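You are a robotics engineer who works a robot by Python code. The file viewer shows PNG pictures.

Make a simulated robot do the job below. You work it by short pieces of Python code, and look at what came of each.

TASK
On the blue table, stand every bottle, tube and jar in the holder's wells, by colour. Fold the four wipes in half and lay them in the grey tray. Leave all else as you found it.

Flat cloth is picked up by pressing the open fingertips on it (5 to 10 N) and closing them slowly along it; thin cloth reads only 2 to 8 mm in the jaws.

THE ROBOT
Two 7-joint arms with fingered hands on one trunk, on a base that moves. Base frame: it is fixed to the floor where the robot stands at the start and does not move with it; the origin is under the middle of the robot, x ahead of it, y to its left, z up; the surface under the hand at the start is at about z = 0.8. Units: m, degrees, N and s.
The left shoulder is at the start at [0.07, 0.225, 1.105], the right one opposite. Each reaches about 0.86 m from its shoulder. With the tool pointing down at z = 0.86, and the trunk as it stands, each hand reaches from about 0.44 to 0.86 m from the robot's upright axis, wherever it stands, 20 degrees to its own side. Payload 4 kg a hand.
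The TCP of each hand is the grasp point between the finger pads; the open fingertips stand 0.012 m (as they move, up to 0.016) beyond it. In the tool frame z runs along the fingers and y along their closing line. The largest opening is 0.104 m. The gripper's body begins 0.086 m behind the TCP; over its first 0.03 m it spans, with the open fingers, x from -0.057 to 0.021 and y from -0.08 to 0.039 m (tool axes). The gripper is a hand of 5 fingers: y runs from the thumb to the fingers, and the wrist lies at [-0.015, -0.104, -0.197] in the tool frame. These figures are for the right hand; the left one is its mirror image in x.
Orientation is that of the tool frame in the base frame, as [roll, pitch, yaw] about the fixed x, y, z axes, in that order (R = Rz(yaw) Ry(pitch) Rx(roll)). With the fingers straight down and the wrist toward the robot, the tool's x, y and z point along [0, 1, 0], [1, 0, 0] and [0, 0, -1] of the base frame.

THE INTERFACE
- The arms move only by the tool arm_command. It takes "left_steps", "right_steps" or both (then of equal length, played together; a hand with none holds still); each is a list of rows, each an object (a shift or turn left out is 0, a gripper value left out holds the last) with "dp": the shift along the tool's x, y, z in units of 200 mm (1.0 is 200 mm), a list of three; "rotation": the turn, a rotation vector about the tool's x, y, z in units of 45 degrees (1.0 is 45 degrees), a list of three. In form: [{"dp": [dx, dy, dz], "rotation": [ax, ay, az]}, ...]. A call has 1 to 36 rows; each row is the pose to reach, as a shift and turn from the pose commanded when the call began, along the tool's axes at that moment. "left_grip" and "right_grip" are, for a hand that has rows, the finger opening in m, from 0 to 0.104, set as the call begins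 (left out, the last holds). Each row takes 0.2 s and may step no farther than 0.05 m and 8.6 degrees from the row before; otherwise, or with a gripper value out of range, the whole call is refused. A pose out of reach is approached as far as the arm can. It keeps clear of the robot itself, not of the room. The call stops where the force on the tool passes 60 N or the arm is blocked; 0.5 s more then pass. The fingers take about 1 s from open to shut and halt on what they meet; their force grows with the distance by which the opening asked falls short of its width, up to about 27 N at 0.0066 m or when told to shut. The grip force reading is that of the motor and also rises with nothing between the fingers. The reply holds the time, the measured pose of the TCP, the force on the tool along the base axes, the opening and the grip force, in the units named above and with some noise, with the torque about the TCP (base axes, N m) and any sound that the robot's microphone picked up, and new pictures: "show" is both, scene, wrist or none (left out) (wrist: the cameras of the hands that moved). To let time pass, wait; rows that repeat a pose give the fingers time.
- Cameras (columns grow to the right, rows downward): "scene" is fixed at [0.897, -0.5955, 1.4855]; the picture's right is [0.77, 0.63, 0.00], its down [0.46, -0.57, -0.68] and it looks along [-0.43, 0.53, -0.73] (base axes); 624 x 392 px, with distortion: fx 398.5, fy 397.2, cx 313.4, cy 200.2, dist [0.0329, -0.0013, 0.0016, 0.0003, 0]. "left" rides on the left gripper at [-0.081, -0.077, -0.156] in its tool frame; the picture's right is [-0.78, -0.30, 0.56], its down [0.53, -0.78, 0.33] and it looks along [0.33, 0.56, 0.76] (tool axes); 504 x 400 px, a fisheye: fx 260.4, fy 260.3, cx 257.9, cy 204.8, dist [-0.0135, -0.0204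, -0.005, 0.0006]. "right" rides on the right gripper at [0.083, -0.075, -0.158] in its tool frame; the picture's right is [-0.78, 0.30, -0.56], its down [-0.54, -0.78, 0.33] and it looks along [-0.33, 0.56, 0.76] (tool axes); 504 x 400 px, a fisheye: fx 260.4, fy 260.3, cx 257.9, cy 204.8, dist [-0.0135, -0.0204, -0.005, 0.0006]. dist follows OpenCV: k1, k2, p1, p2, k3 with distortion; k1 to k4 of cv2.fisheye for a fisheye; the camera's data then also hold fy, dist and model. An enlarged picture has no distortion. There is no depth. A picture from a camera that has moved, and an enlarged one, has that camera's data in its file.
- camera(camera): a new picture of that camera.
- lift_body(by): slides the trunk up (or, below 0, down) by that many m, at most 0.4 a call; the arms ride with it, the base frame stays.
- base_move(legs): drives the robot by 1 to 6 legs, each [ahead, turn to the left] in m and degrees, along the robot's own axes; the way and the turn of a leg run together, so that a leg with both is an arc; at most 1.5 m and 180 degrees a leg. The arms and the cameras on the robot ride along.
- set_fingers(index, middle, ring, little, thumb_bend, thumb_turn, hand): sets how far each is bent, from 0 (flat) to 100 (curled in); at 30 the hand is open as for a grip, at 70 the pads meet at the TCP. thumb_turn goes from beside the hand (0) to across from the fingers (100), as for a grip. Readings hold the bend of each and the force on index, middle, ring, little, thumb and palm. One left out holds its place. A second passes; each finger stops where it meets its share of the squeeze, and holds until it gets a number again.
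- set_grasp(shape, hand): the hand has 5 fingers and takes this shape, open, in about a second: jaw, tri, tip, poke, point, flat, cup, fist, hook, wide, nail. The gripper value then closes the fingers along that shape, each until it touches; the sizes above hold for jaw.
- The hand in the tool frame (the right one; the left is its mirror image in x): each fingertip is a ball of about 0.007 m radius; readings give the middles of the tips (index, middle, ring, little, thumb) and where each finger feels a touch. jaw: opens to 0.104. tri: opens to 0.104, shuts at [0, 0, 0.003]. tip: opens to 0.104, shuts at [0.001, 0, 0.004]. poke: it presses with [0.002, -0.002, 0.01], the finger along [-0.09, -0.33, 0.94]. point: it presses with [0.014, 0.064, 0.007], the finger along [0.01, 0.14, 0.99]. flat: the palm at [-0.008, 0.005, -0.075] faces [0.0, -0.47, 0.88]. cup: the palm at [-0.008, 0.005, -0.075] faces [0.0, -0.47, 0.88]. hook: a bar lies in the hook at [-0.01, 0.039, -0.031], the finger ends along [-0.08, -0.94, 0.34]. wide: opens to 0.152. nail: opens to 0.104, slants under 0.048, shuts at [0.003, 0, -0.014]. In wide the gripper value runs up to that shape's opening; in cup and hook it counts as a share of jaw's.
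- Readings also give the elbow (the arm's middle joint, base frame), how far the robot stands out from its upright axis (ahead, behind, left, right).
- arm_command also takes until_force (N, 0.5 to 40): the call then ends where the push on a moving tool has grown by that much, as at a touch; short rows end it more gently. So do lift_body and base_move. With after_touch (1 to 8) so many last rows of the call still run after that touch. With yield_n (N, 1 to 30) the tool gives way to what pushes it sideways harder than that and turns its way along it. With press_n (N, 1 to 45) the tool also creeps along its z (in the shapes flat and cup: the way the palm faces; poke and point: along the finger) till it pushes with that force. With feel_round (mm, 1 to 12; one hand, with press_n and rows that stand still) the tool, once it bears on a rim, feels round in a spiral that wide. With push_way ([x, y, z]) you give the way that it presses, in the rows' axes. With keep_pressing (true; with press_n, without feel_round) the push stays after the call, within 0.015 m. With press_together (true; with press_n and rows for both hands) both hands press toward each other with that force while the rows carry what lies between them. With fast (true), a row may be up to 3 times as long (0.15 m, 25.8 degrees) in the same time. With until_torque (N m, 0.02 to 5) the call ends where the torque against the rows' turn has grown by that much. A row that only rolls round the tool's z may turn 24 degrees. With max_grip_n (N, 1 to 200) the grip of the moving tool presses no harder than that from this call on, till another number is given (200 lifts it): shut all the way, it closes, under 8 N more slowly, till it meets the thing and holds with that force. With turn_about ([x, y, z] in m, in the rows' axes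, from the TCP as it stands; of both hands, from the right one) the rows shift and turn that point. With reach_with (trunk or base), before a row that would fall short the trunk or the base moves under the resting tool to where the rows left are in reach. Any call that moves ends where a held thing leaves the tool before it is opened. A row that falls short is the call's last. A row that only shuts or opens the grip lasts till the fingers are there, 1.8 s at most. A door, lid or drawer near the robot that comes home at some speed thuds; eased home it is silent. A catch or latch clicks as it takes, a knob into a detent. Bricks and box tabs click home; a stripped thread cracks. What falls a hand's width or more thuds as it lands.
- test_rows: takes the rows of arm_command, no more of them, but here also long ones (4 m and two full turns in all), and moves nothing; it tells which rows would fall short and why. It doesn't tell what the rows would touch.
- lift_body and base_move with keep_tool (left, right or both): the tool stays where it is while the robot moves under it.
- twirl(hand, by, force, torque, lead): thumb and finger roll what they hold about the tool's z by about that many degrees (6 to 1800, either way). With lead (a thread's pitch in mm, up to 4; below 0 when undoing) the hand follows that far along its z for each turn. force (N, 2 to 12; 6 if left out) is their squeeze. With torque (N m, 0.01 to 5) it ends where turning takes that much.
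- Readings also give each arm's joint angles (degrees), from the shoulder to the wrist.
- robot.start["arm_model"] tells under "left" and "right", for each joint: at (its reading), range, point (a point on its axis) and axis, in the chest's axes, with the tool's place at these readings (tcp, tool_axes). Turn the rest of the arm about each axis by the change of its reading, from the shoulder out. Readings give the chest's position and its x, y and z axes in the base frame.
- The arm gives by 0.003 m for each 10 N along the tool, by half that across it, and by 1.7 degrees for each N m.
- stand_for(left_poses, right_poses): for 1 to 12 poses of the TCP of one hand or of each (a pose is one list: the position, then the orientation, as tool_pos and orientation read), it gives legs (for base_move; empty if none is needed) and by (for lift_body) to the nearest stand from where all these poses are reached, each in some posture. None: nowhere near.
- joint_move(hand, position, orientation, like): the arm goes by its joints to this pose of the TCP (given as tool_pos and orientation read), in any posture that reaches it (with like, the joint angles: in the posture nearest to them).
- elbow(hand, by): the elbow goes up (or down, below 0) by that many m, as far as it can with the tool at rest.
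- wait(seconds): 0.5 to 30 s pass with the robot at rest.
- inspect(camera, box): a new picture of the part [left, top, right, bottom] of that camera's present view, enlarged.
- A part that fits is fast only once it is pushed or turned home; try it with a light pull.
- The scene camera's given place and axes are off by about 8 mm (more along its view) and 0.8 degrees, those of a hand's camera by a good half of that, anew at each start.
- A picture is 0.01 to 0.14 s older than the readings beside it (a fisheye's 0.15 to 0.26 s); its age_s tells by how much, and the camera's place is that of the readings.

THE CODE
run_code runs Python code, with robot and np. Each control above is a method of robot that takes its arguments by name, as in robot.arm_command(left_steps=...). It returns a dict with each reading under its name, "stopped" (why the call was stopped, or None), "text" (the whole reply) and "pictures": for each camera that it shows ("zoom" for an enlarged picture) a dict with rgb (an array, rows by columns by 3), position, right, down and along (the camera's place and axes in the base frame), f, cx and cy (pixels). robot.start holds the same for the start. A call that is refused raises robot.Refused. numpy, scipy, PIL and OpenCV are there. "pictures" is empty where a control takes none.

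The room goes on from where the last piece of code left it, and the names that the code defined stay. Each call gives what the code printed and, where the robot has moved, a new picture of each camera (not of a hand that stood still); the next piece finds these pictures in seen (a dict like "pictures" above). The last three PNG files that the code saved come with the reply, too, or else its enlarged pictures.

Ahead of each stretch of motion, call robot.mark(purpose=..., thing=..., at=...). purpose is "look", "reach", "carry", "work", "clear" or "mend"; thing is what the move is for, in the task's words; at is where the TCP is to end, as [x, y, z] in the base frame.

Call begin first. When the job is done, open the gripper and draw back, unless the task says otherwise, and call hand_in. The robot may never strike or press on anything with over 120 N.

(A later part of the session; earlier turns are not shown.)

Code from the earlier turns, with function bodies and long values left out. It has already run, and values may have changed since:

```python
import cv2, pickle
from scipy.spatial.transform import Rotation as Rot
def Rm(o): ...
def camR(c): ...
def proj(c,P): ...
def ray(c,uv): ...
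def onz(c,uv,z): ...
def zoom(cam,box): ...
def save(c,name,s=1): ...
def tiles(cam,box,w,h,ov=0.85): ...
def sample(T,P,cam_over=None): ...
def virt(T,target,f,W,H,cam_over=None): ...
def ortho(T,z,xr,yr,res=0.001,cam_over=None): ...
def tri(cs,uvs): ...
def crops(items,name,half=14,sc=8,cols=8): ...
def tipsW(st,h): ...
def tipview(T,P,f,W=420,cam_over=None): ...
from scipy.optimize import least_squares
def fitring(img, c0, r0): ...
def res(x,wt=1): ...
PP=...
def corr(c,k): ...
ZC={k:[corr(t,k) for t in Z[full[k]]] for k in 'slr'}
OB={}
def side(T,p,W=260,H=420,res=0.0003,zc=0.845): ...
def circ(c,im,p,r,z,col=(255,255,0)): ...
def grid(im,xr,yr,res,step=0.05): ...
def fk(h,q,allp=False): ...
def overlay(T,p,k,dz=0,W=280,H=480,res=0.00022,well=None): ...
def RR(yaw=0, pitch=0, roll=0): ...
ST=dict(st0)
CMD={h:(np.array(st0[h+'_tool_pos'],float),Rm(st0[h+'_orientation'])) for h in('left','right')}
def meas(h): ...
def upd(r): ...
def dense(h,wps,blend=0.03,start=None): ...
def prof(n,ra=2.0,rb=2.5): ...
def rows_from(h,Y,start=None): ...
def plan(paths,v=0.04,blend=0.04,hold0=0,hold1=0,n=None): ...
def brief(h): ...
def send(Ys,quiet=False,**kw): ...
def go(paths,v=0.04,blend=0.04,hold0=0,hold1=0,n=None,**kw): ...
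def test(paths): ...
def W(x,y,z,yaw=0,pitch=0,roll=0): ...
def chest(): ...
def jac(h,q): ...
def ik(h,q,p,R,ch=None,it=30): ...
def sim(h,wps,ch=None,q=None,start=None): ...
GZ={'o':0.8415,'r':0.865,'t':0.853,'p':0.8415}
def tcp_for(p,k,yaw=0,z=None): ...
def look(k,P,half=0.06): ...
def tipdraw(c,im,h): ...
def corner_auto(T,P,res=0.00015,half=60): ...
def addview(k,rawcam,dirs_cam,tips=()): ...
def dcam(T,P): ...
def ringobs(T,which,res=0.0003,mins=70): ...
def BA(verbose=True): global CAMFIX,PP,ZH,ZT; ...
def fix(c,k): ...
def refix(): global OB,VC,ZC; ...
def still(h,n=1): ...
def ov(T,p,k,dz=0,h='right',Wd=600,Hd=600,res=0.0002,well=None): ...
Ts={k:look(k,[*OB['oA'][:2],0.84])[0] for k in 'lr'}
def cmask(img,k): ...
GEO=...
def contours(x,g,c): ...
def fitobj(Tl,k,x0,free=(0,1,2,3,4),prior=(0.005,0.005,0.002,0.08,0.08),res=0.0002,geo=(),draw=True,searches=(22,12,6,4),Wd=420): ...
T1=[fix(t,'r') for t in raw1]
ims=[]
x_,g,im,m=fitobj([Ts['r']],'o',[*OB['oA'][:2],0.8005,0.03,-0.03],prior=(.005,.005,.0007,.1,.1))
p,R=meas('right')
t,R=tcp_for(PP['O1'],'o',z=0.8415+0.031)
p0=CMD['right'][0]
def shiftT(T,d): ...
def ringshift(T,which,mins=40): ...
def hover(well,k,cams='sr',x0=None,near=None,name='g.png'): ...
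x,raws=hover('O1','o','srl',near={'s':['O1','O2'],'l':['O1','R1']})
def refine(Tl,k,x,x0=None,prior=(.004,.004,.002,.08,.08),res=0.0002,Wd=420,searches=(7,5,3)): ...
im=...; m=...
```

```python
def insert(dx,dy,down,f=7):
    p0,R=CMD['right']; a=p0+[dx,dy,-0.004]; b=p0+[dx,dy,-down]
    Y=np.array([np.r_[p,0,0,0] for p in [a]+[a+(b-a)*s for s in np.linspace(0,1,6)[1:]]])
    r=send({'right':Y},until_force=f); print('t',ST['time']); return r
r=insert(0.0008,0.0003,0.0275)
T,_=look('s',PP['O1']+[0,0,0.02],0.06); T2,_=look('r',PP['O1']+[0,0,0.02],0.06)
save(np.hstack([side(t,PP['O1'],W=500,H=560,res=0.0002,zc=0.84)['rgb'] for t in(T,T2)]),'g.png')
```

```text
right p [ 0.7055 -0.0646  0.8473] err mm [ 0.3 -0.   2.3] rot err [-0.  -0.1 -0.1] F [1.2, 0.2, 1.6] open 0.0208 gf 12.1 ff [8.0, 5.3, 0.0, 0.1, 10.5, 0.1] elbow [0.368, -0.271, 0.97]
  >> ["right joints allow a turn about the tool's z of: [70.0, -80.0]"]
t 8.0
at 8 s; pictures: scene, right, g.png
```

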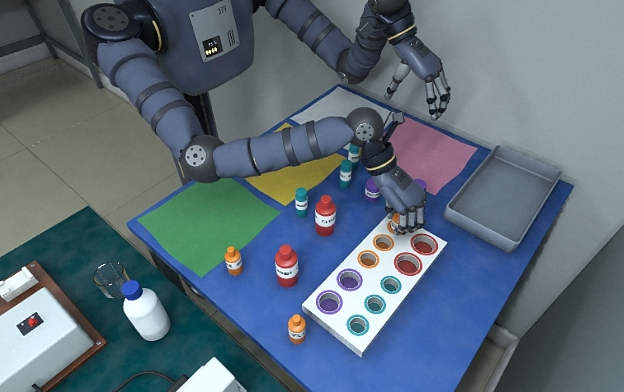

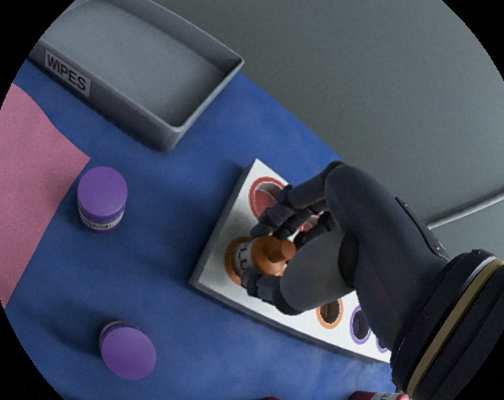

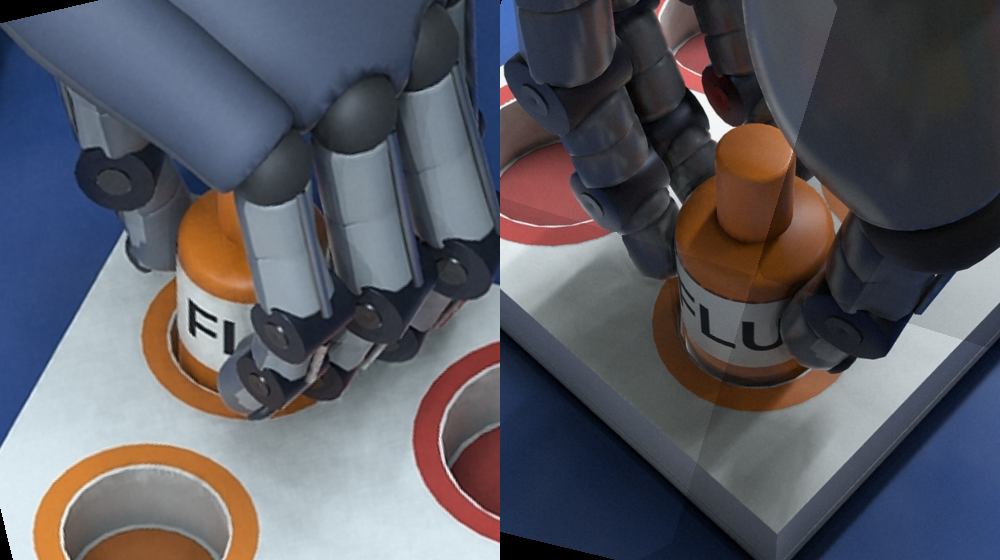

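```python
GRIP={'o':0.020,'r':0.032,'t':0.016,'p':0.026}
def release(thing,opening,z):
    p,R=CMD['right']; t=np.r_[p[:2],z]; robot.mark(purpose='clear',thing=thing,at=t.tolist())
    return go({'right':[t]},v=0.035,hold0=1,right_grip=opening,quiet=True)
def pick(n,thing,opening,zt,yaw=0,via=(),force=12):
    k=n[0]; t,R=tcp_for(OB[n],k,yaw); robot.mark(purpose='reach',thing=thing,at=t.tolist()); p=CMD['right'][0]
    wp=list(via)+[(np.r_[t[:2],zt],R),(t,R)]
    r=go({'right':wp},v=0.045,blend=0.04,right_grip=opening)
    if r['stopped']: raise RuntimeError('stop')
    r=send({'right':still('right')},right_grip=GRIP[k],max_grip_n=force); print(ST['right_fingertips'])
def carry(well,k,thing,zt,yaw=0,via=(),off=(0.0008,0.0003),hv=0.031):
    t,R=tcp_for(PP[well],k,yaw,z=GZ[k]+hv); t[:2]+=off; robot.mark(purpose='carry',thing=thing,at=(t-[0,0,hv-0.003]).tolist()); p,Rp=CMD['right']
    r=go({'right':[(np.r_[p[:2],zt],Rp)]+list(via)+[(np.r_[t[:2],zt],R),(t,R)]},v=0.04,blend=0.04)
    if r['stopped']: raise RuntimeError('stop')
def hover(well,k,cams='srl',near=None,name='g.png'):
    p,R=meas('right'); Tl=[]; raws={}; x0=np.r_[p+R@np.array([-0.0028,0.0,GZ[k]-0.7995]),0.015,0]
    for c in cams:
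        T,raw=look(c,PP[well]+[0,0,0.025],0.08); ds,ob=ringshift(T,(near or {}).get(c,[well]))
        d=np.zeros(3) if ds is None else ds.mean(0); Tl.append(shiftT(T,d)); raws[c]=(T,raw,d)
    x,g,im,m=fitobj(Tl,k,x0,prior=(.004,.004,.002,.08,.08),searches=(16,9,6)); print('coarse',((x[:3]-PP[well])*1000).round(1),np.degrees(x[3:]).round(1),m)
    x,im,m=refine(Tl,k,x,x0); save(im,name)
    print('foot-well mm',((x[:3]-PP[well])*1000).round(1),'tilt deg',np.degrees(x[3:]).round(1),m,'in hand',((R.T@(x[:3]-p))*1000).round(1))
    return x,Tl
release('orange bottle',0.054,0.90)
pick('oB','orange bottle',0.056,0.93,via=[np.array([0.69,-0.085,0.935])])
Tg=look('r',[*OB['oB'][:2],0.84])[0]; x_,g,im,m=fitobj([Tg],'o',[*OB['oB'][:2],0.801,0.02,-0.02],prior=(.005,.005,.001,.1,.1)); print(x_,m); save(im,'g.png')
```

```text
>> ["right joints allow a turn about the tool's z of: [70.0, -80.0]"]
right p [ 0.4993 -0.3485  0.8414] err mm [ 0.4 -0.3 -0.1] rot err [ 0.   0.1 -0.1] F [0.6, -0.4, 0.5] open 0.0554 gf 0.0 ff [0.0, 0.1, 0.0, 0.0, 0.0, 0.0] elbow [0.136, -0.5301, 0.997]
  >> ["right joints allow a turn about the tool's z of: [130.0, -200.0]"]
right p [ 0.4991 -0.3484  0.8413] err mm [ 0.2 -0.2 -0.2] rot err [ 0.   0.1 -0.1] F [0.3, -0.4, 0.2] open 0.0234 gf 11.7 ff [6.5, 4.1, 0.1, 0.0, 9.8, 0.0] elbow [0.136, -0.53, 0.996]
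  >> ["right joints allow a turn about the tool's z of: [130.0, -200.0]"]
[[0.0062, 0.02, 0.0038], [-0.0106, 0.0178, 0.0044], [-0.0279, 0.013, 0.0], [-0.0433, 0.0151, -0.012], [0.0005, -0.0189, 0.0032]]
[ 0.4994 -0.3503  0.8014  0.0352 -0.0046] [82]
at 15 s; pictures: scene, right, g.png
```

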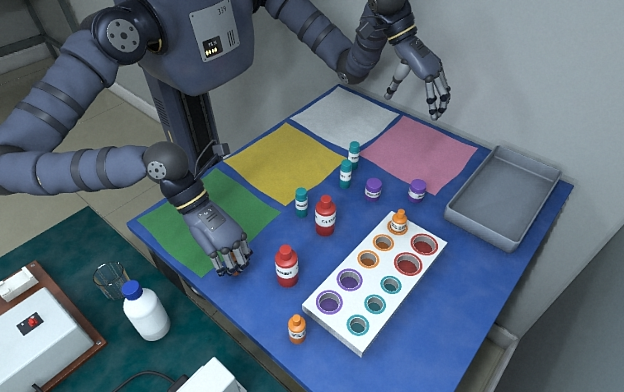

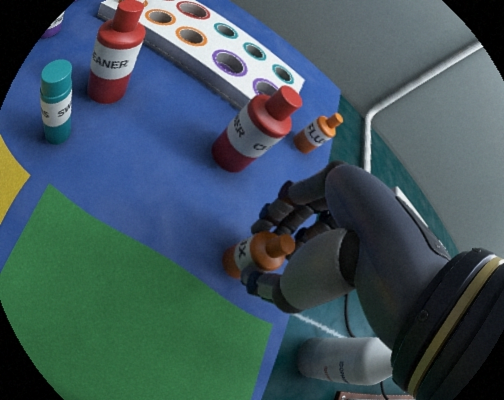

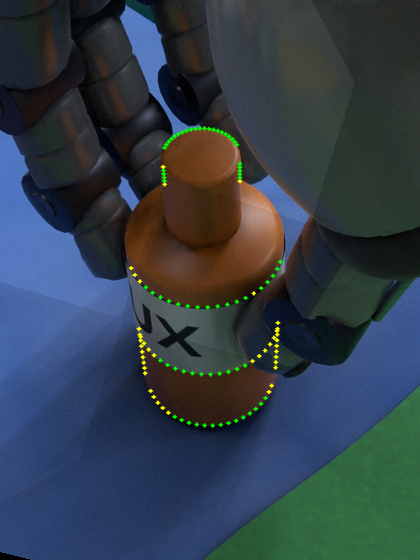

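```python
carry('O2','o','orange bottle',0.958,off=(0.0003,0.0))
x,Tl=hover('O2','o',near={'s':['O2','O3'],'l':['O2','R1','R2']})
```

```text
right p [ 0.7038 -0.1192  0.8726] err mm [ 0.5 -0.1  0.1] rot err [ 0.   0.1 -0.1] F [0.4, 0.5, -0.8] open 0.0228 gf 11.1 ff [6.6, 4.2, 0.1, 0.0, 9.7, 0.0] elbow [0.363, -0.312, 0.977]
  >> ["right joints allow a turn about the tool's z of: [80.0, -80.0]"]
O2 [-0.1  0.3] r 22.0 94 | O3 [-0.1  0.1] r 21.9 120 | 
O2 [ 0.5 -2.3] r 22.2 78 | 
O2 [ 0.1 -0.3] r 21.9 87 | R1 [-0.2 -0.3] r 27.7 78 | R2 [-0. -0.] r 27.7 65 | 
coarse [-0.1  1.4  7.8] [ 2.4 -0.2] [31, 71, 57]
foot-well mm [0.4 1.4 7.5] tilt deg [ 2.1 -0.2] [41, 82, 67] in hand [-1.   0.5 42.3]
at 18 s; pictures: scene, right, g.png
```

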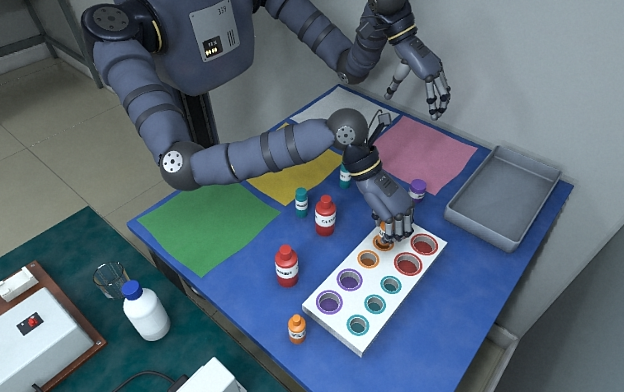

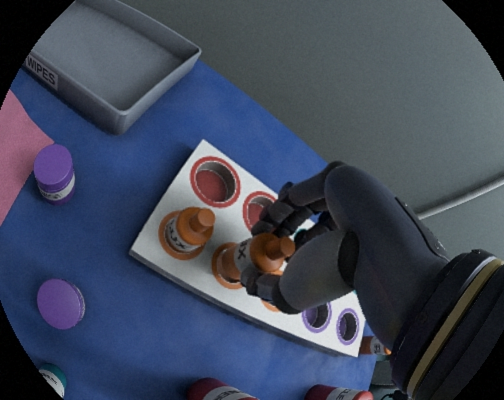

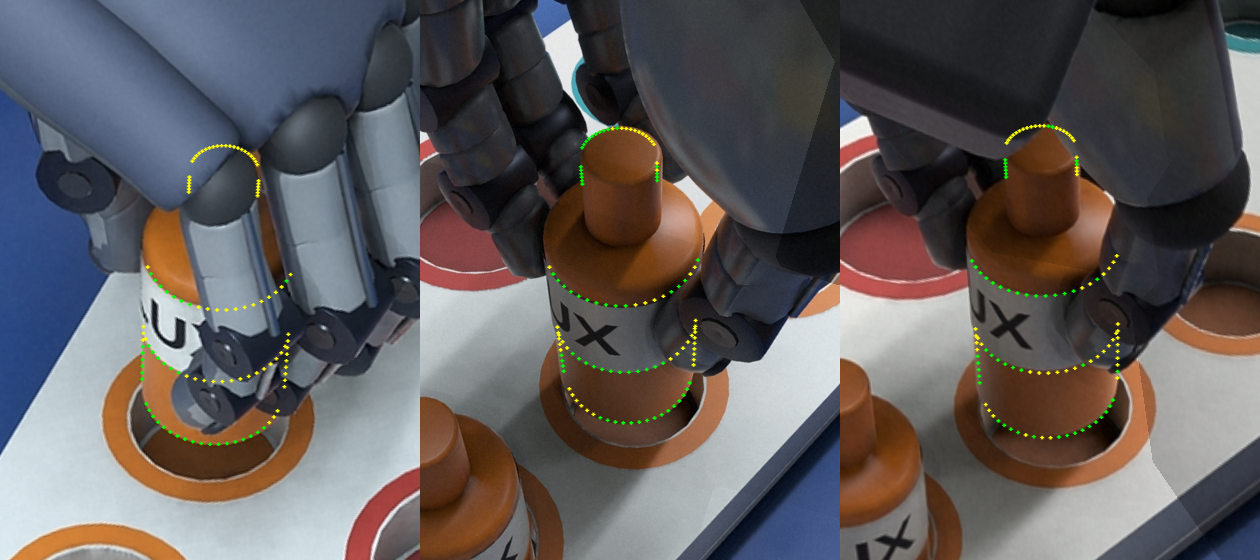

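```python
def insert(x,well,f=7,extra=0.0012,gain=1.0):
    p0,R=CMD['right']; pm,_=meas('right'); ax=np.array([x[3],x[4],1.]); ax/=np.linalg.norm(ax)
    rv=np.cross(ax,[0,0,1.])*gain; Q=Rot.from_rotvec(rv).as_matrix()
    d=(Q@(pm-x[:3])-(pm-x[:3]))+np.r_[PP[well][:2]-x[:2],0]; gap=x[2]-ZH
    a=p0+d-[0,0,max(gap-0.004,0)]; b=p0+d-[0,0,gap+0.020+extra]; rl=R.T@rv
    Y=np.array([np.r_[p,rl] for p in [a+(b-a)*s for s in np.linspace(0,1,6)]])
    r=send({'right':Y},until_force=f); print('went down',round(pm[2]-meas('right')[0][2],4),'of',round(gap+0.02,4),'t',ST['time'])
    return r
def peek(P,cams='sr',zc=0.84,name='g.png',res=0.0002,half=0.06):
    save(np.hstack([side(look(c,[P[0],P[1],zc],half)[0],P,W=500,H=560,res=res,zc=zc)['rgb'] for c in cams]),name)
r=insert(x,'O2'); peek(PP['O2'])
```

```text
right p [ 0.7017 -0.1202  0.8468] err mm [0.3 0.2 3.1] rot err [ 0.01 -0.14 -0.1 ] F [0.3, 0.0, 3.5] open 0.0228 gf 11.2 ff [7.0, 4.4, 0.0, 0.1, 9.6, 0.1] elbow [0.352, -0.318, 0.96]
  >> ["right joints allow a turn about the tool's z of: [80.0, -80.0]"]
went down 0.0258 of 0.0275 t 19.7
at 20 s; pictures: scene, right, g.png
```

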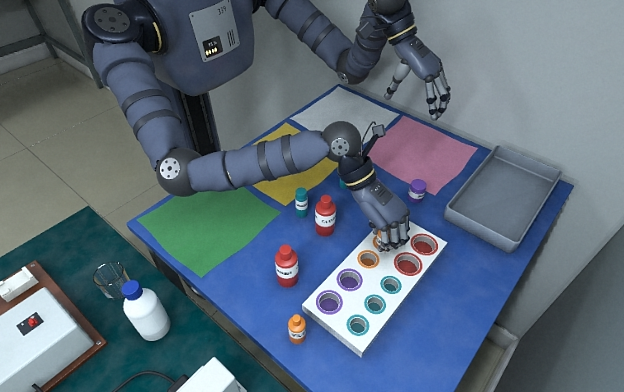

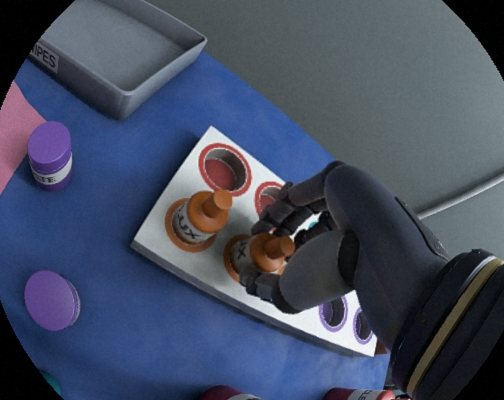

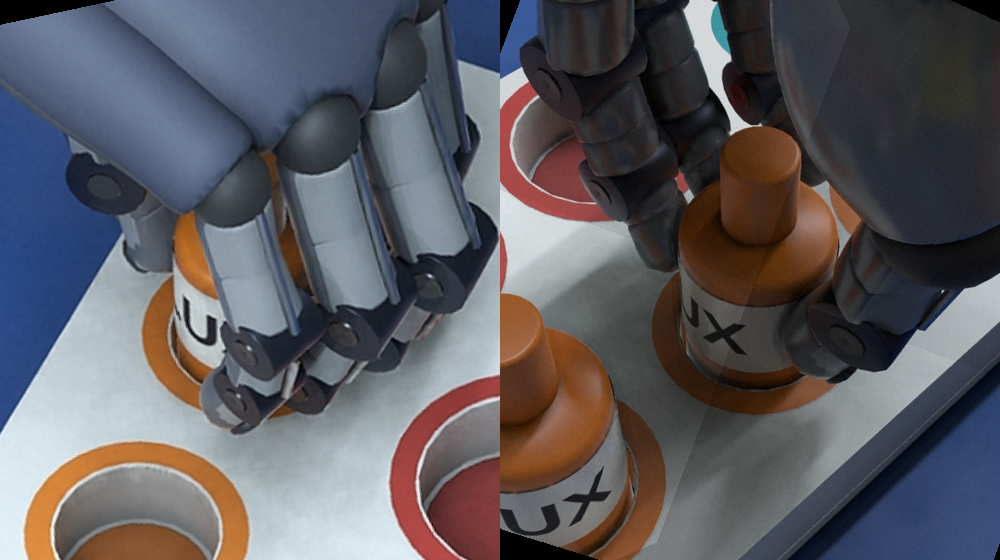

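```python
def insert(x,well,f=7,extra=0.001,gain=1.0):
    p0,R=CMD['right']; pm,_=meas('right'); ax=np.array([x[3],x[4],1.]); ax/=np.linalg.norm(ax)
    rv=np.cross(ax,[0,0,1.])*gain; Q=Rot.from_rotvec(rv).as_matrix()
    d=(Q@(pm-x[:3])-(pm-x[:3]))+np.r_[PP[well][:2]-x[:2],0]; gap=x[2]-ZH
    a=p0+d-[0,0,max(gap-0.004,0)]; b=p0+d-[0,0,gap+0.0183+extra]; rl=R.T@rv
    Y=np.array([np.r_[p,rl] for p in [a+(b-a)*s for s in np.linspace(0,1,5)]])
    r=send({'right':Y},until_force=f); dn=pm[2]-meas('right')[0][2]; print('went down',round(dn,4),'of',round(gap+0.0183,4),'t',ST['time'])
    return dn>gap+0.015 and not r['stopped']
release('orange bottle',0.054,0.895)
pick('oC','orange bottle',0.056,0.897)
carry('O3','o','orange bottle',0.89,off=(0.0,-0.0004))
x,Tl=hover('O3','o',near={'s':['O3','P1'],'l':['O3','R2']})
```

```text
>> ["right joints allow a turn about the tool's z of: [80.0, -90.0]"]
right p [ 0.6875 -0.3756  0.8413] err mm [-0.3  0.2 -0.2] rot err [ 0.  -0.1  0.1] F [-0.8, 0.0, 0.1] open 0.0551 gf 0.0 ff [0.0, 0.0, 0.0, 0.0, 0.0, 0.0] elbow [0.283, -0.442, 0.975]
  >> ["right joints allow a turn about the tool's z of: [100.0, -60.0]"]
right p [ 0.6875 -0.3756  0.8416] err mm [-0.3  0.2  0.1] rot err [-0.  -0.1  0. ] F [-0.7, 0.1, 0.3] open 0.0248 gf 8.3 ff [5.4, 3.7, 0.0, 0.1, 9.8, 0.0] elbow [0.283, -0.442, 0.975]
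  >> ["right joints allow a turn about the tool's z of: [100.0, -60.0]"]
[[0.0057, 0.0181, 0.0047], [-0.0124, 0.0184, 0.0034], [-0.028, 0.0137, -0.0001], [-0.0424, 0.0139, -0.0116], [0.0007, -0.019, 0.0014]]
right p [ 0.7014 -0.1735  0.8728] err mm [-0.2  0.3  0.3] rot err [ 0.  -0.1  0. ] F [0.7, -1.1, -0.3] open 0.0228 gf 10.6 ff [4.4, 3.9, 0.0, 0.0, 8.4, 0.1] elbow [0.348, -0.349, 0.976]
  >> ["right joints allow a turn about the tool's z of: [90.0, -80.0]"]
O3 [-0.   0.1] r 22.0 78 | P1 [-0.1  0.1] r 24.9 120 | 
O3 [-1.4  0.7] r 22.0 79 | 
O3 [0.1 0. ] r 21.9 97 | R2 [ 0.1 -0. ] r 27.6 114 | 
coarse [-0.7 -0.3  9.7] [ 1.8 -1.8] [26, 75, 87]
foot-well mm [-0.4 -0.1  9.8] tilt deg [ 1.4 -2.3] [24, 77, 98] in hand [-2.4  0.7 40.1]
at 28 s; pictures: scene, right, g.png
```

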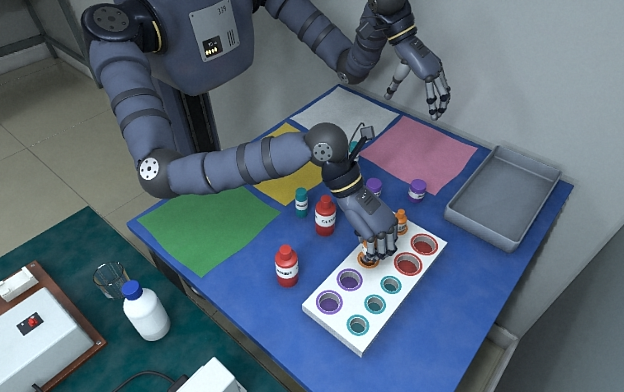

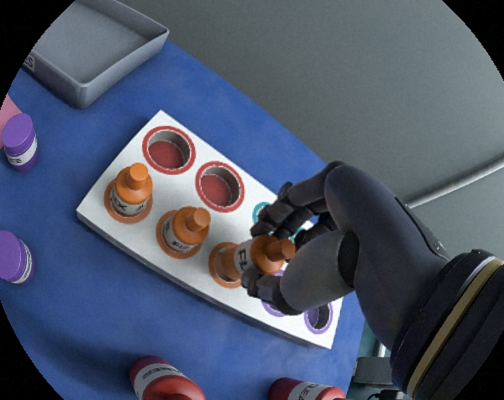

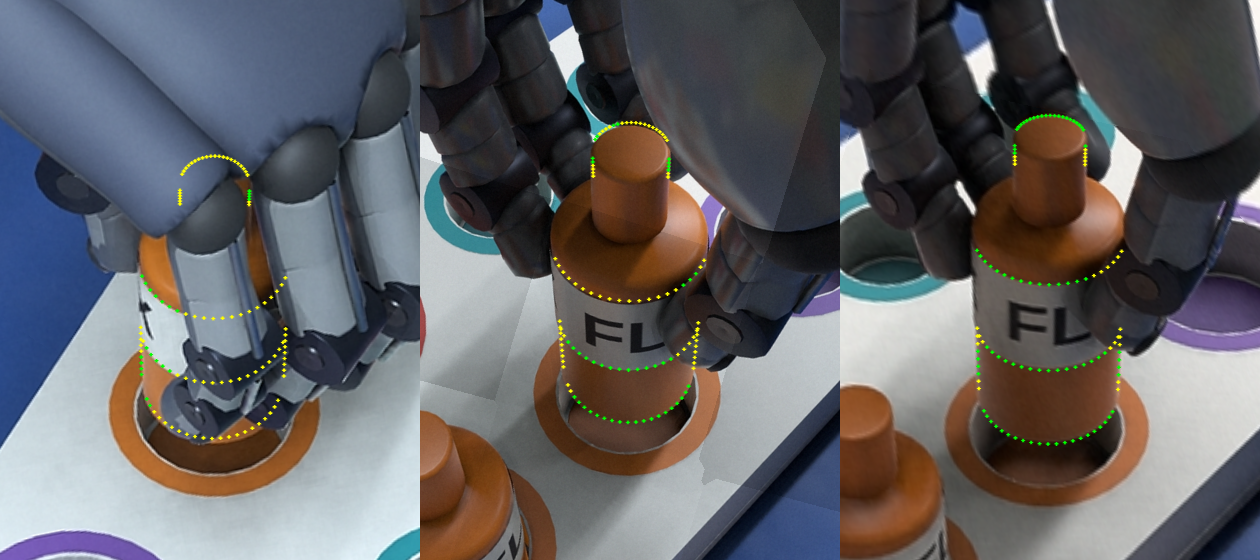

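```python
def footview(Tl,x,k,well,name='g.png'):
    ims=[]
    for T in Tl:
        P=x[:3]+[0,0,0.008]; c=virt(T,P,np.linalg.norm(P-T[0]['position'])/0.0001,520,520); im=np.clip(c['rgb']*1.25,0,255).astype(np.uint8)
        for uu in proj(c,contours(x,GEO[k],c)[0]): cv2.circle(im,(int(uu[0]*16),int(uu[1]*16)),20,(0,255,0),-1,cv2.LINE_AA,4)
        ims.append(im)
    save(np.hstack(ims),name)
footview(Tl,x,'o','O3')
for dz in(0,-0.001,-0.002):
    xx=x.copy(); xx[:3]+=np.array([-0.55,0.55,1])*dz
    x2,im,m=refine(Tl,'o',xx,searches=(4,3)); print(((x2[:3]-PP['O3'])*1000).round(1),np.degrees(x2[3:]).round(1),m)
```

```text
[-0.4 -0.   9.9] [ 1.4 -2.3] [24, 78, 97]
[-0.4 -0.1  9.8] [ 1.6 -2.2] [22, 75, 95]
[-0.7  0.5 11.2] [ 0.9 -1.6] [17, 91, 96]
at 28 s; pictures: g.png
```

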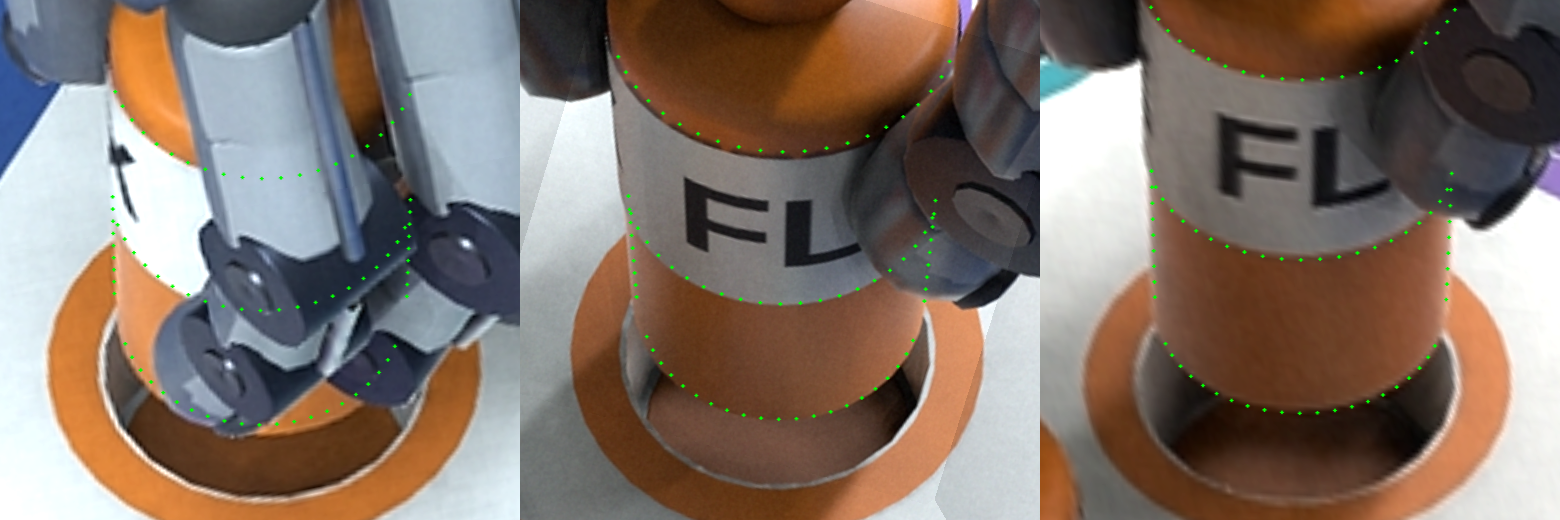

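```python
x[:3]=PP['O3']+[0.0,-0.0005,0.009]; x[3:]=np.radians([1.1,-1.6])
ok=insert(x,'O3'); print(ok); peek(PP['O3'])
```

```text
right p [ 0.7016 -0.1722  0.847 ] err mm [ 0.8 -0.1  3. ] rot err [ 0.2  -0.2   0.02] F [-1.5, 0.5, 4.3] open 0.0228 gf 12.2 ff [4.7, 4.3, 0.0, 0.0, 9.1, 0.1] elbow [0.342, -0.348, 0.963]
  >> ["right joints allow a turn about the tool's z of: [90.0, -80.0]"]
went down 0.0258 of 0.0274 t 29.6
True
at 30 s; pictures: scene, right, g.png
```

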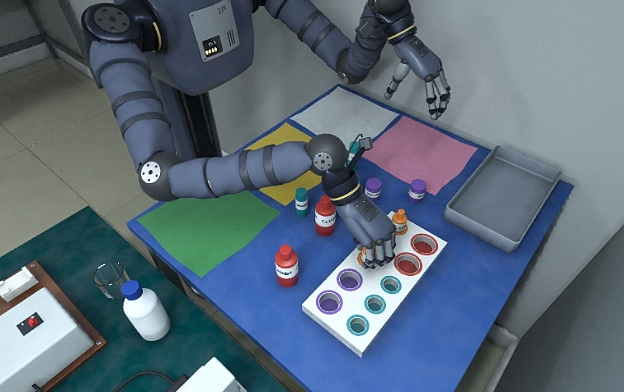

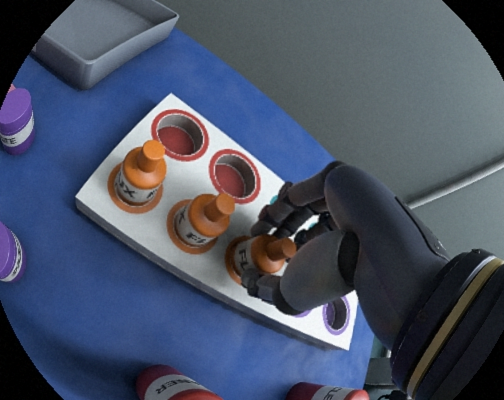

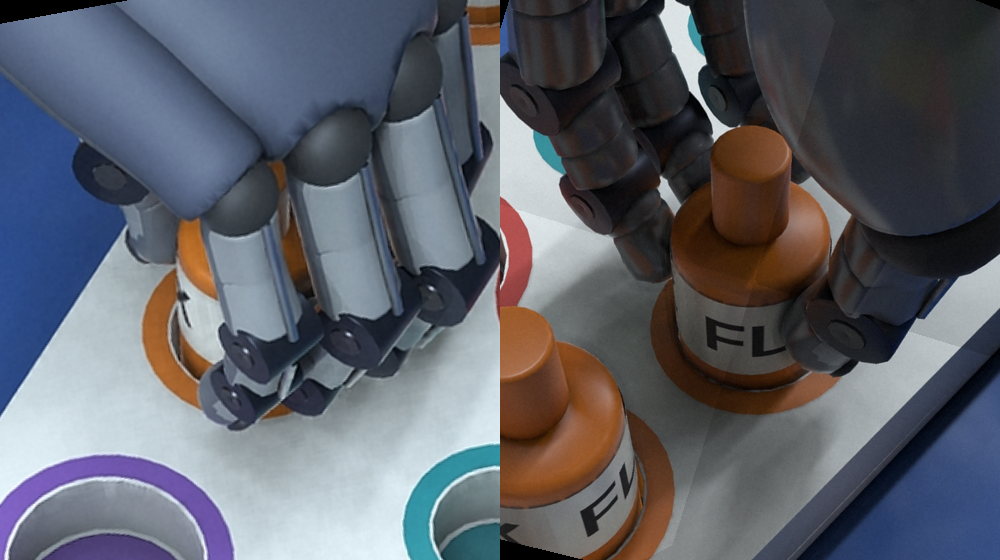

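```python
release('orange bottle',0.056,0.895)
OB['rA'][:2]=[0.5768,-0.1548]
pick('rA','red bottle',0.064,0.925,yaw=20,via=[(np.array([0.69,-0.17,0.925]),RR(3))],force=15)
Tg=look('r',[*OB['rA'][:2],0.85],0.07)[0]; x_,g,im,m=fitobj([Tg],'r',[*OB['rA'][:2],0.801,0.02,-0.0],prior=(.005,.005,.001,.1,.1)); print(x_,m); save(im,'g.png')
```

```text
>> ["right joints allow a turn about the tool's z of: [90.0, -80.0]"]
right p [ 0.5756 -0.1529  0.8649] err mm [ 0.3 -0.2 -0.1] rot err [ 0.07 -0.19 -0.3 ] F [-0.1, 0.3, 1.1] open 0.062 gf 0.2 ff [0.1, 0.1, 0.0, 0.0, 0.0, 0.0] elbow [0.288, -0.414, 0.943]
  >> ["right joints allow a turn about the tool's z of: [150.0, -180.0]"]
right p [ 0.5755 -0.1526  0.8656] err mm [0.2 0.1 0.6] rot err [ 0.07 -0.19 -0.3 ] F [-0.4, 0.4, 1.4] open 0.0363 gf 14.6 ff [7.3, 5.0, 0.0, 0.0, 12.7, 0.0] elbow [0.288, -0.414, 0.943]
  >> ["right joints allow a turn about the tool's z of: [150.0, -180.0]"]
[[0.0058, 0.025, 0.0049], [-0.0116, 0.0272, 0.0046], [-0.0283, 0.0211, 0.0001], [-0.0431, 0.0232, -0.0117], [0.001, -0.0243, 0.0025]]
[ 0.5765 -0.1545  0.8023  0.0308  0.0004] [77]
at 35 s; pictures: scene, right, g.png
```

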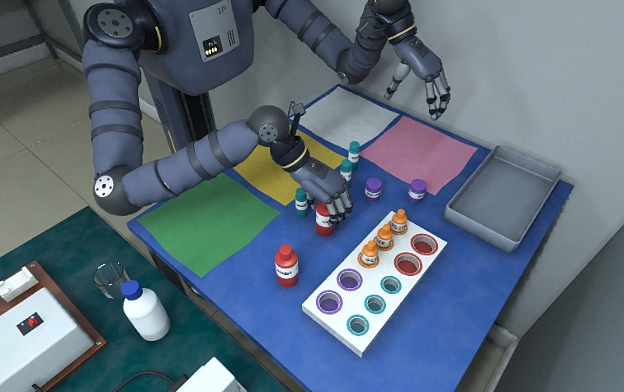

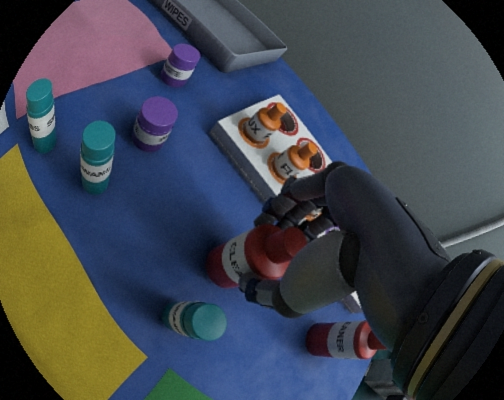

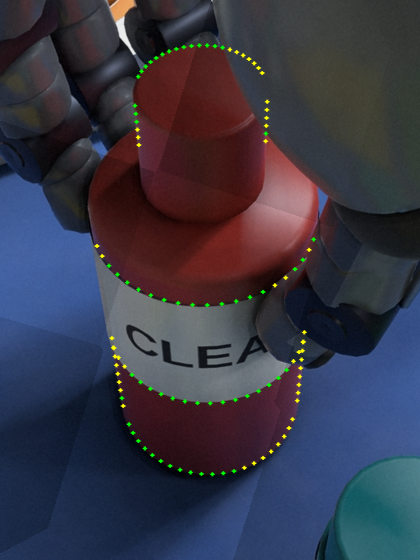

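```python
carry('R1','r','red bottle',0.958,yaw=15,off=(0.0,0.0))
x,Tl=hover('R1','r',near={'s':['R1','R2'],'l':['R1']}); footview(Tl,x,'r','R1','g2.png')
```

```text
right p [ 0.7702 -0.0704  0.8964] err mm [ 0.  -0.6  0.4] rot err [0.1  0.03 0.1 ] F [-0.9, 0.0, -0.3] open 0.0353 gf 13.2 ff [6.1, 4.3, 0.0, 0.0, 10.1, 0.0] elbow [0.393, -0.234, 1.036]
  >> ["right joints allow a turn about the tool's z of: [50.0, -30.0]"]
R1 [-0.1  0.1] r 27.9 92 | R2 [-0.1  0.1] r 27.8 115 | 
R1 [ 0.2 -2. ] r 28.1 79 | 
R1 [-0.2 -0.1] r 27.9 82 | 
coarse [-0.8  0.5  7.4] [ 2.9 -0.4] [59, 65, 74]
foot-well mm [-0.4  0.5  7.3] tilt deg [ 2.7 -0.3] [55, 59, 81] in hand [-1.5  0.5 66.4]
at 38 s; pictures: scene, right, g.png, g2.png
```

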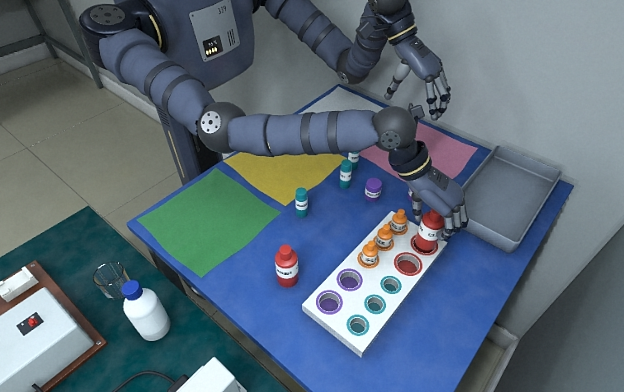

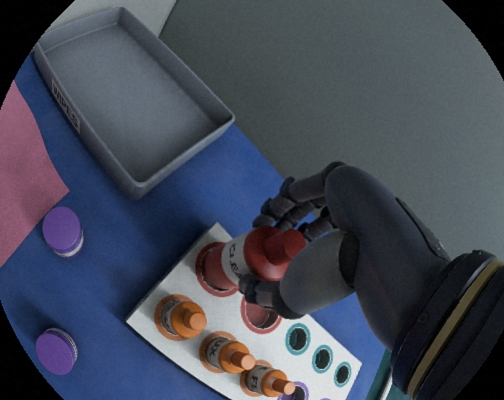

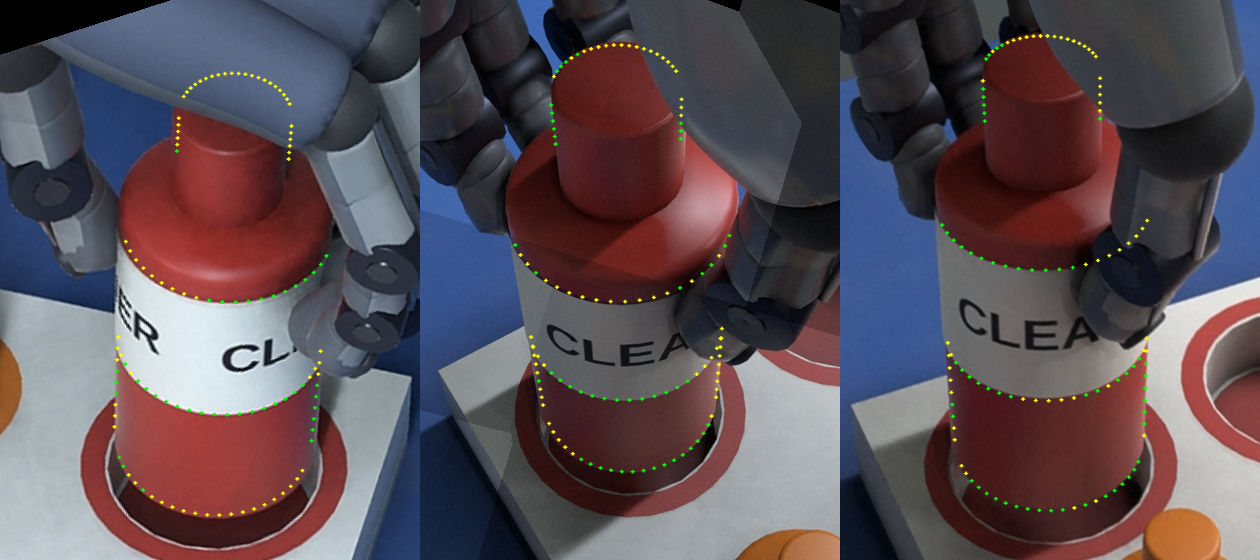

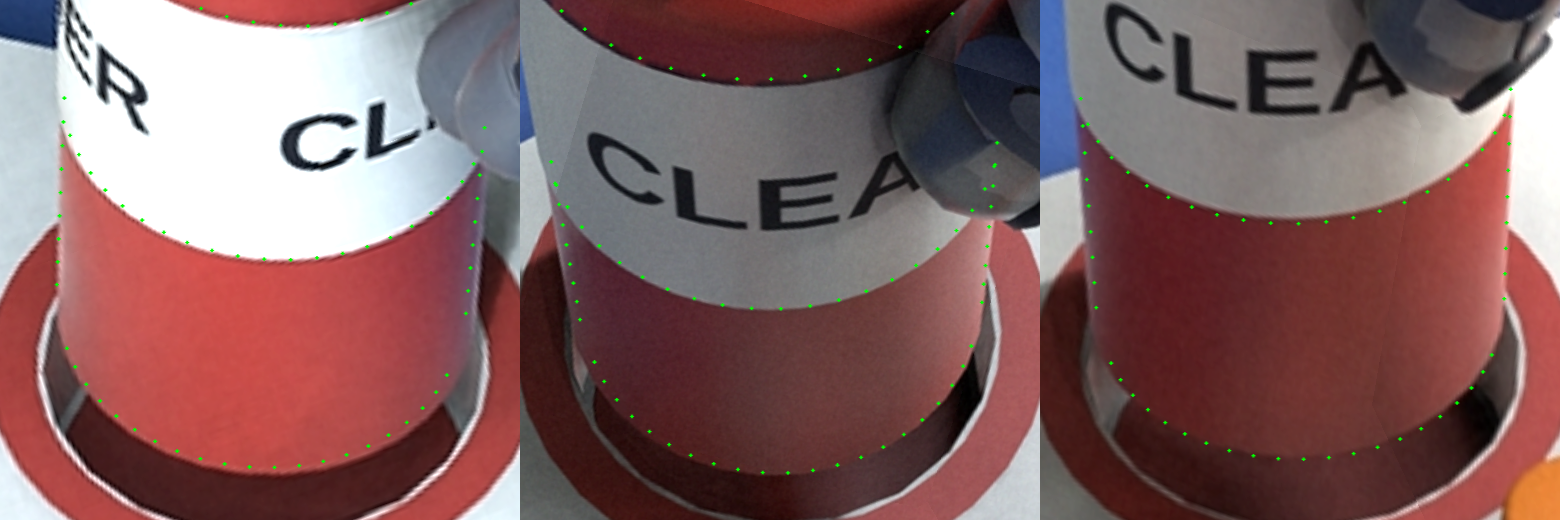

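```python
x[:3]=PP['R1']+[0.0001,0.0003,0.007]; x[3:]=np.radians([2.1,-0.3])
ok=insert(x,'R1'); print(ok); peek(PP['R1'],zc=0.85,res=0.00025)
```

```text
right p [ 0.7677 -0.0701  0.8713] err mm [ 0.1 -0.3  1.7] rot err [-0.15 -0.09  0.11] F [-0.4, 0.6, 1.4] open 0.0353 gf 12.6 ff [6.6, 4.5, 0.0, 0.0, 10.5, 0.0] elbow [0.388, -0.246, 1.017]
  >> ["right joints allow a turn about the tool's z of: [50.0, -30.0]"]
went down 0.0251 of 0.0253 t 39.6
True
at 40 s; pictures: scene, right, g.png
```

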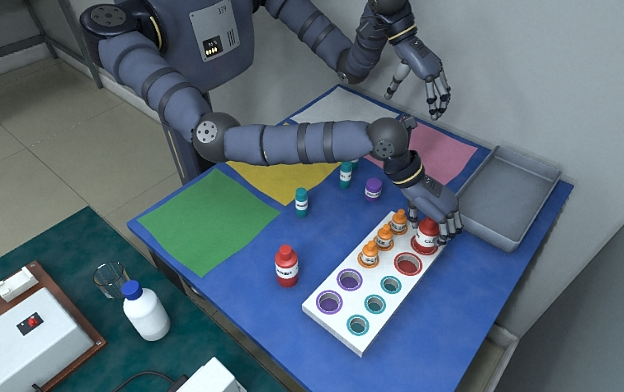

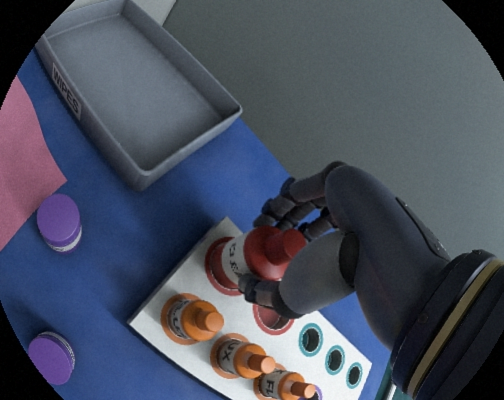

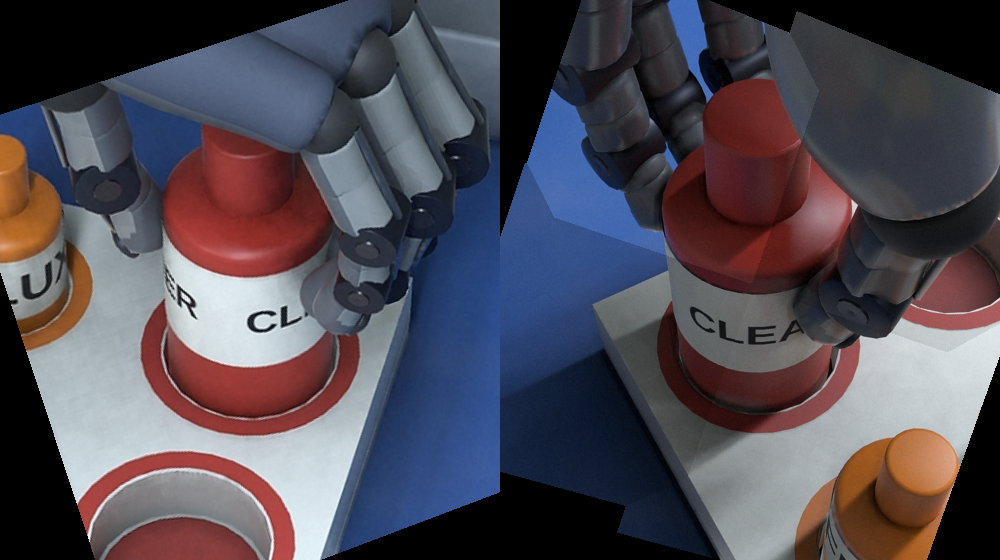

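```python
release('red bottle',0.058,0.927)
pick('rB','red bottle',0.064,0.93,yaw=5,force=15)
carry('R2','r','red bottle',0.958,yaw=8,off=(-0.0004,0.0))
x,Tl=hover('R2','r',near={'s':['R2','T1'],'l':['R2']}); footview(Tl,x,'r','R2','g2.png')
```

```text
>> ["right joints allow a turn about the tool's z of: [50.0, -30.0]"]
right p [ 0.5962 -0.2982  0.8649] err mm [-0.3 -0.  -0.1] rot err [-0.19 -0.12  0.1 ] F [-0.7, -0.3, 0.2] open 0.063 gf 0.3 ff [0.0, 0.0, 0.0, 0.0, 0.1, 0.0] elbow [0.239, -0.472, 0.965]
  >> ["right joints allow a turn about the tool's z of: [160.0, -140.0]"]
right p [ 0.5962 -0.2983  0.8653] err mm [-0.3 -0.1  0.3] rot err [-0.19 -0.12  0.  ] F [-0.6, 0.4, -1.2] open 0.0347 gf 14.6 ff [7.3, 4.5, 0.0, 0.1, 11.5, 0.0] elbow [0.239, -0.472, 0.966]
  >> ["right joints allow a turn about the tool's z of: [160.0, -140.0]"]
[[0.0062, 0.025, 0.0042], [-0.0111, 0.0253, 0.0043], [-0.0279, 0.0208, 0.0002], [-0.0428, 0.0226, -0.0116], [0.0001, -0.023, 0.0027]]
right p [ 0.7689 -0.1329  0.8964] err mm [0.5 0.1 0.4] rot err [ 0.03 -0.2   0.2 ] F [0.6, -0.2, -1.1] open 0.033 gf 4.0 ff [3.3, 2.9, 0.0, 0.0, 6.1, 0.0] elbow [0.386, -0.277, 1.024]
  >> ["right joints allow a turn about the tool's z of: [50.0, -40.0]"]
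R2 [ 0. -0.] r 27.9 94 | T1 [-0.1 -0.1] r 19.9 120 | 
R2 [-0.1 -1.9] r 28.2 75 | 
R2 [-0.1 -0.1] r 27.8 85 | 
coarse [0.2 2.5 6.8] [ 1.1 -1.3] [39, 63, 70]
foot-well mm [0.5 2.8 6.7] tilt deg [ 0.9 -1.4] [51, 55, 80] in hand [ 0.2  1.2 67. ]
at 49 s; pictures: scene, right, g.png, g2.png
```

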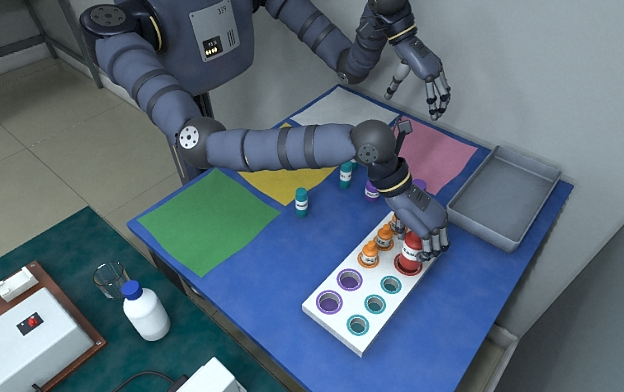

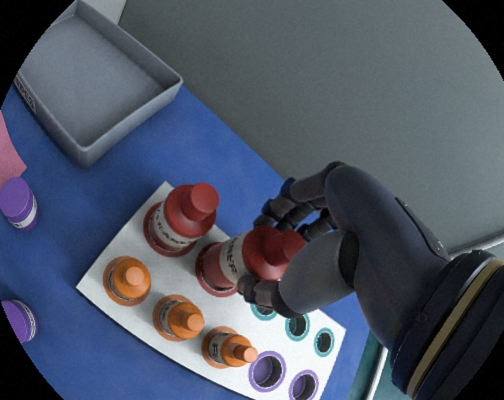

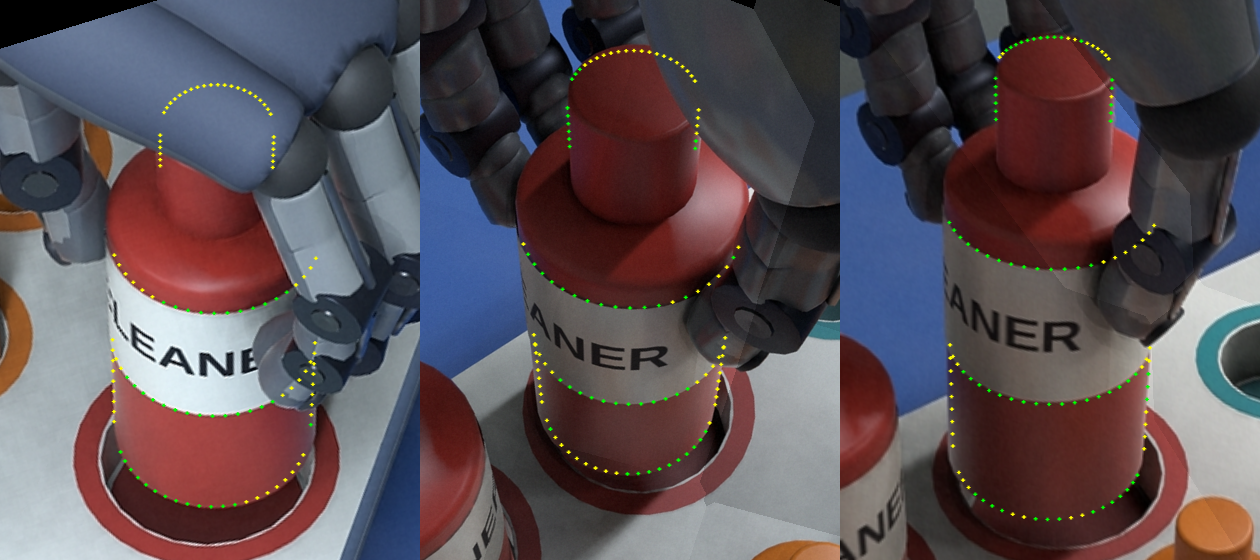

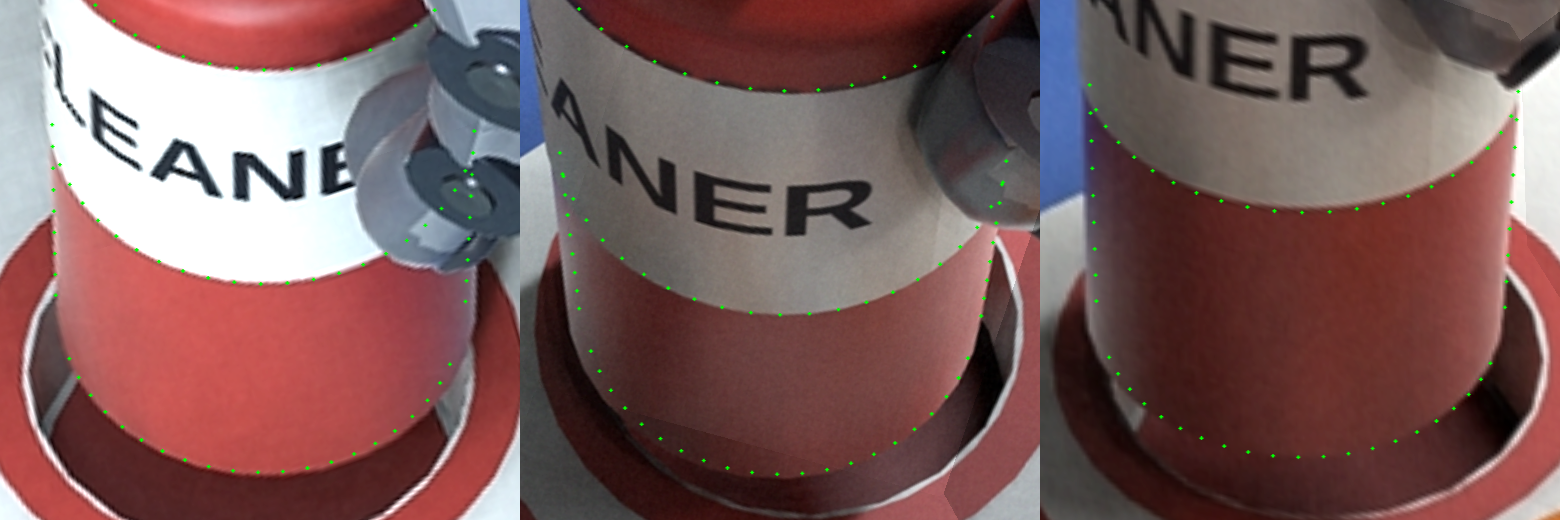

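```python
x[:3]=PP['R2']+[0.0009,0.003,0.0066]; x[3:]=np.radians([0.6,-1.5])
ok=insert(x,'R2'); print(ok); peek(PP['R2'],zc=0.85,res=0.00025)
```

```text
right p [ 0.767  -0.1346  0.8714] err mm [ 0.2 -0.4  1.4] rot err [ 0.01 -0.32  0.21] F [-0.5, 1.2, 0.5] open 0.0337 gf 6.6 ff [3.9, 3.3, 0.0, 0.0, 6.6, 0.1] elbow [0.3819, -0.279, 1.01]
  >> ["right joints allow a turn about the tool's z of: [60.0, -40.0]"]
went down 0.025 of 0.0249 t 50.0
True
at 50 s; pictures: scene, right, g.png
```

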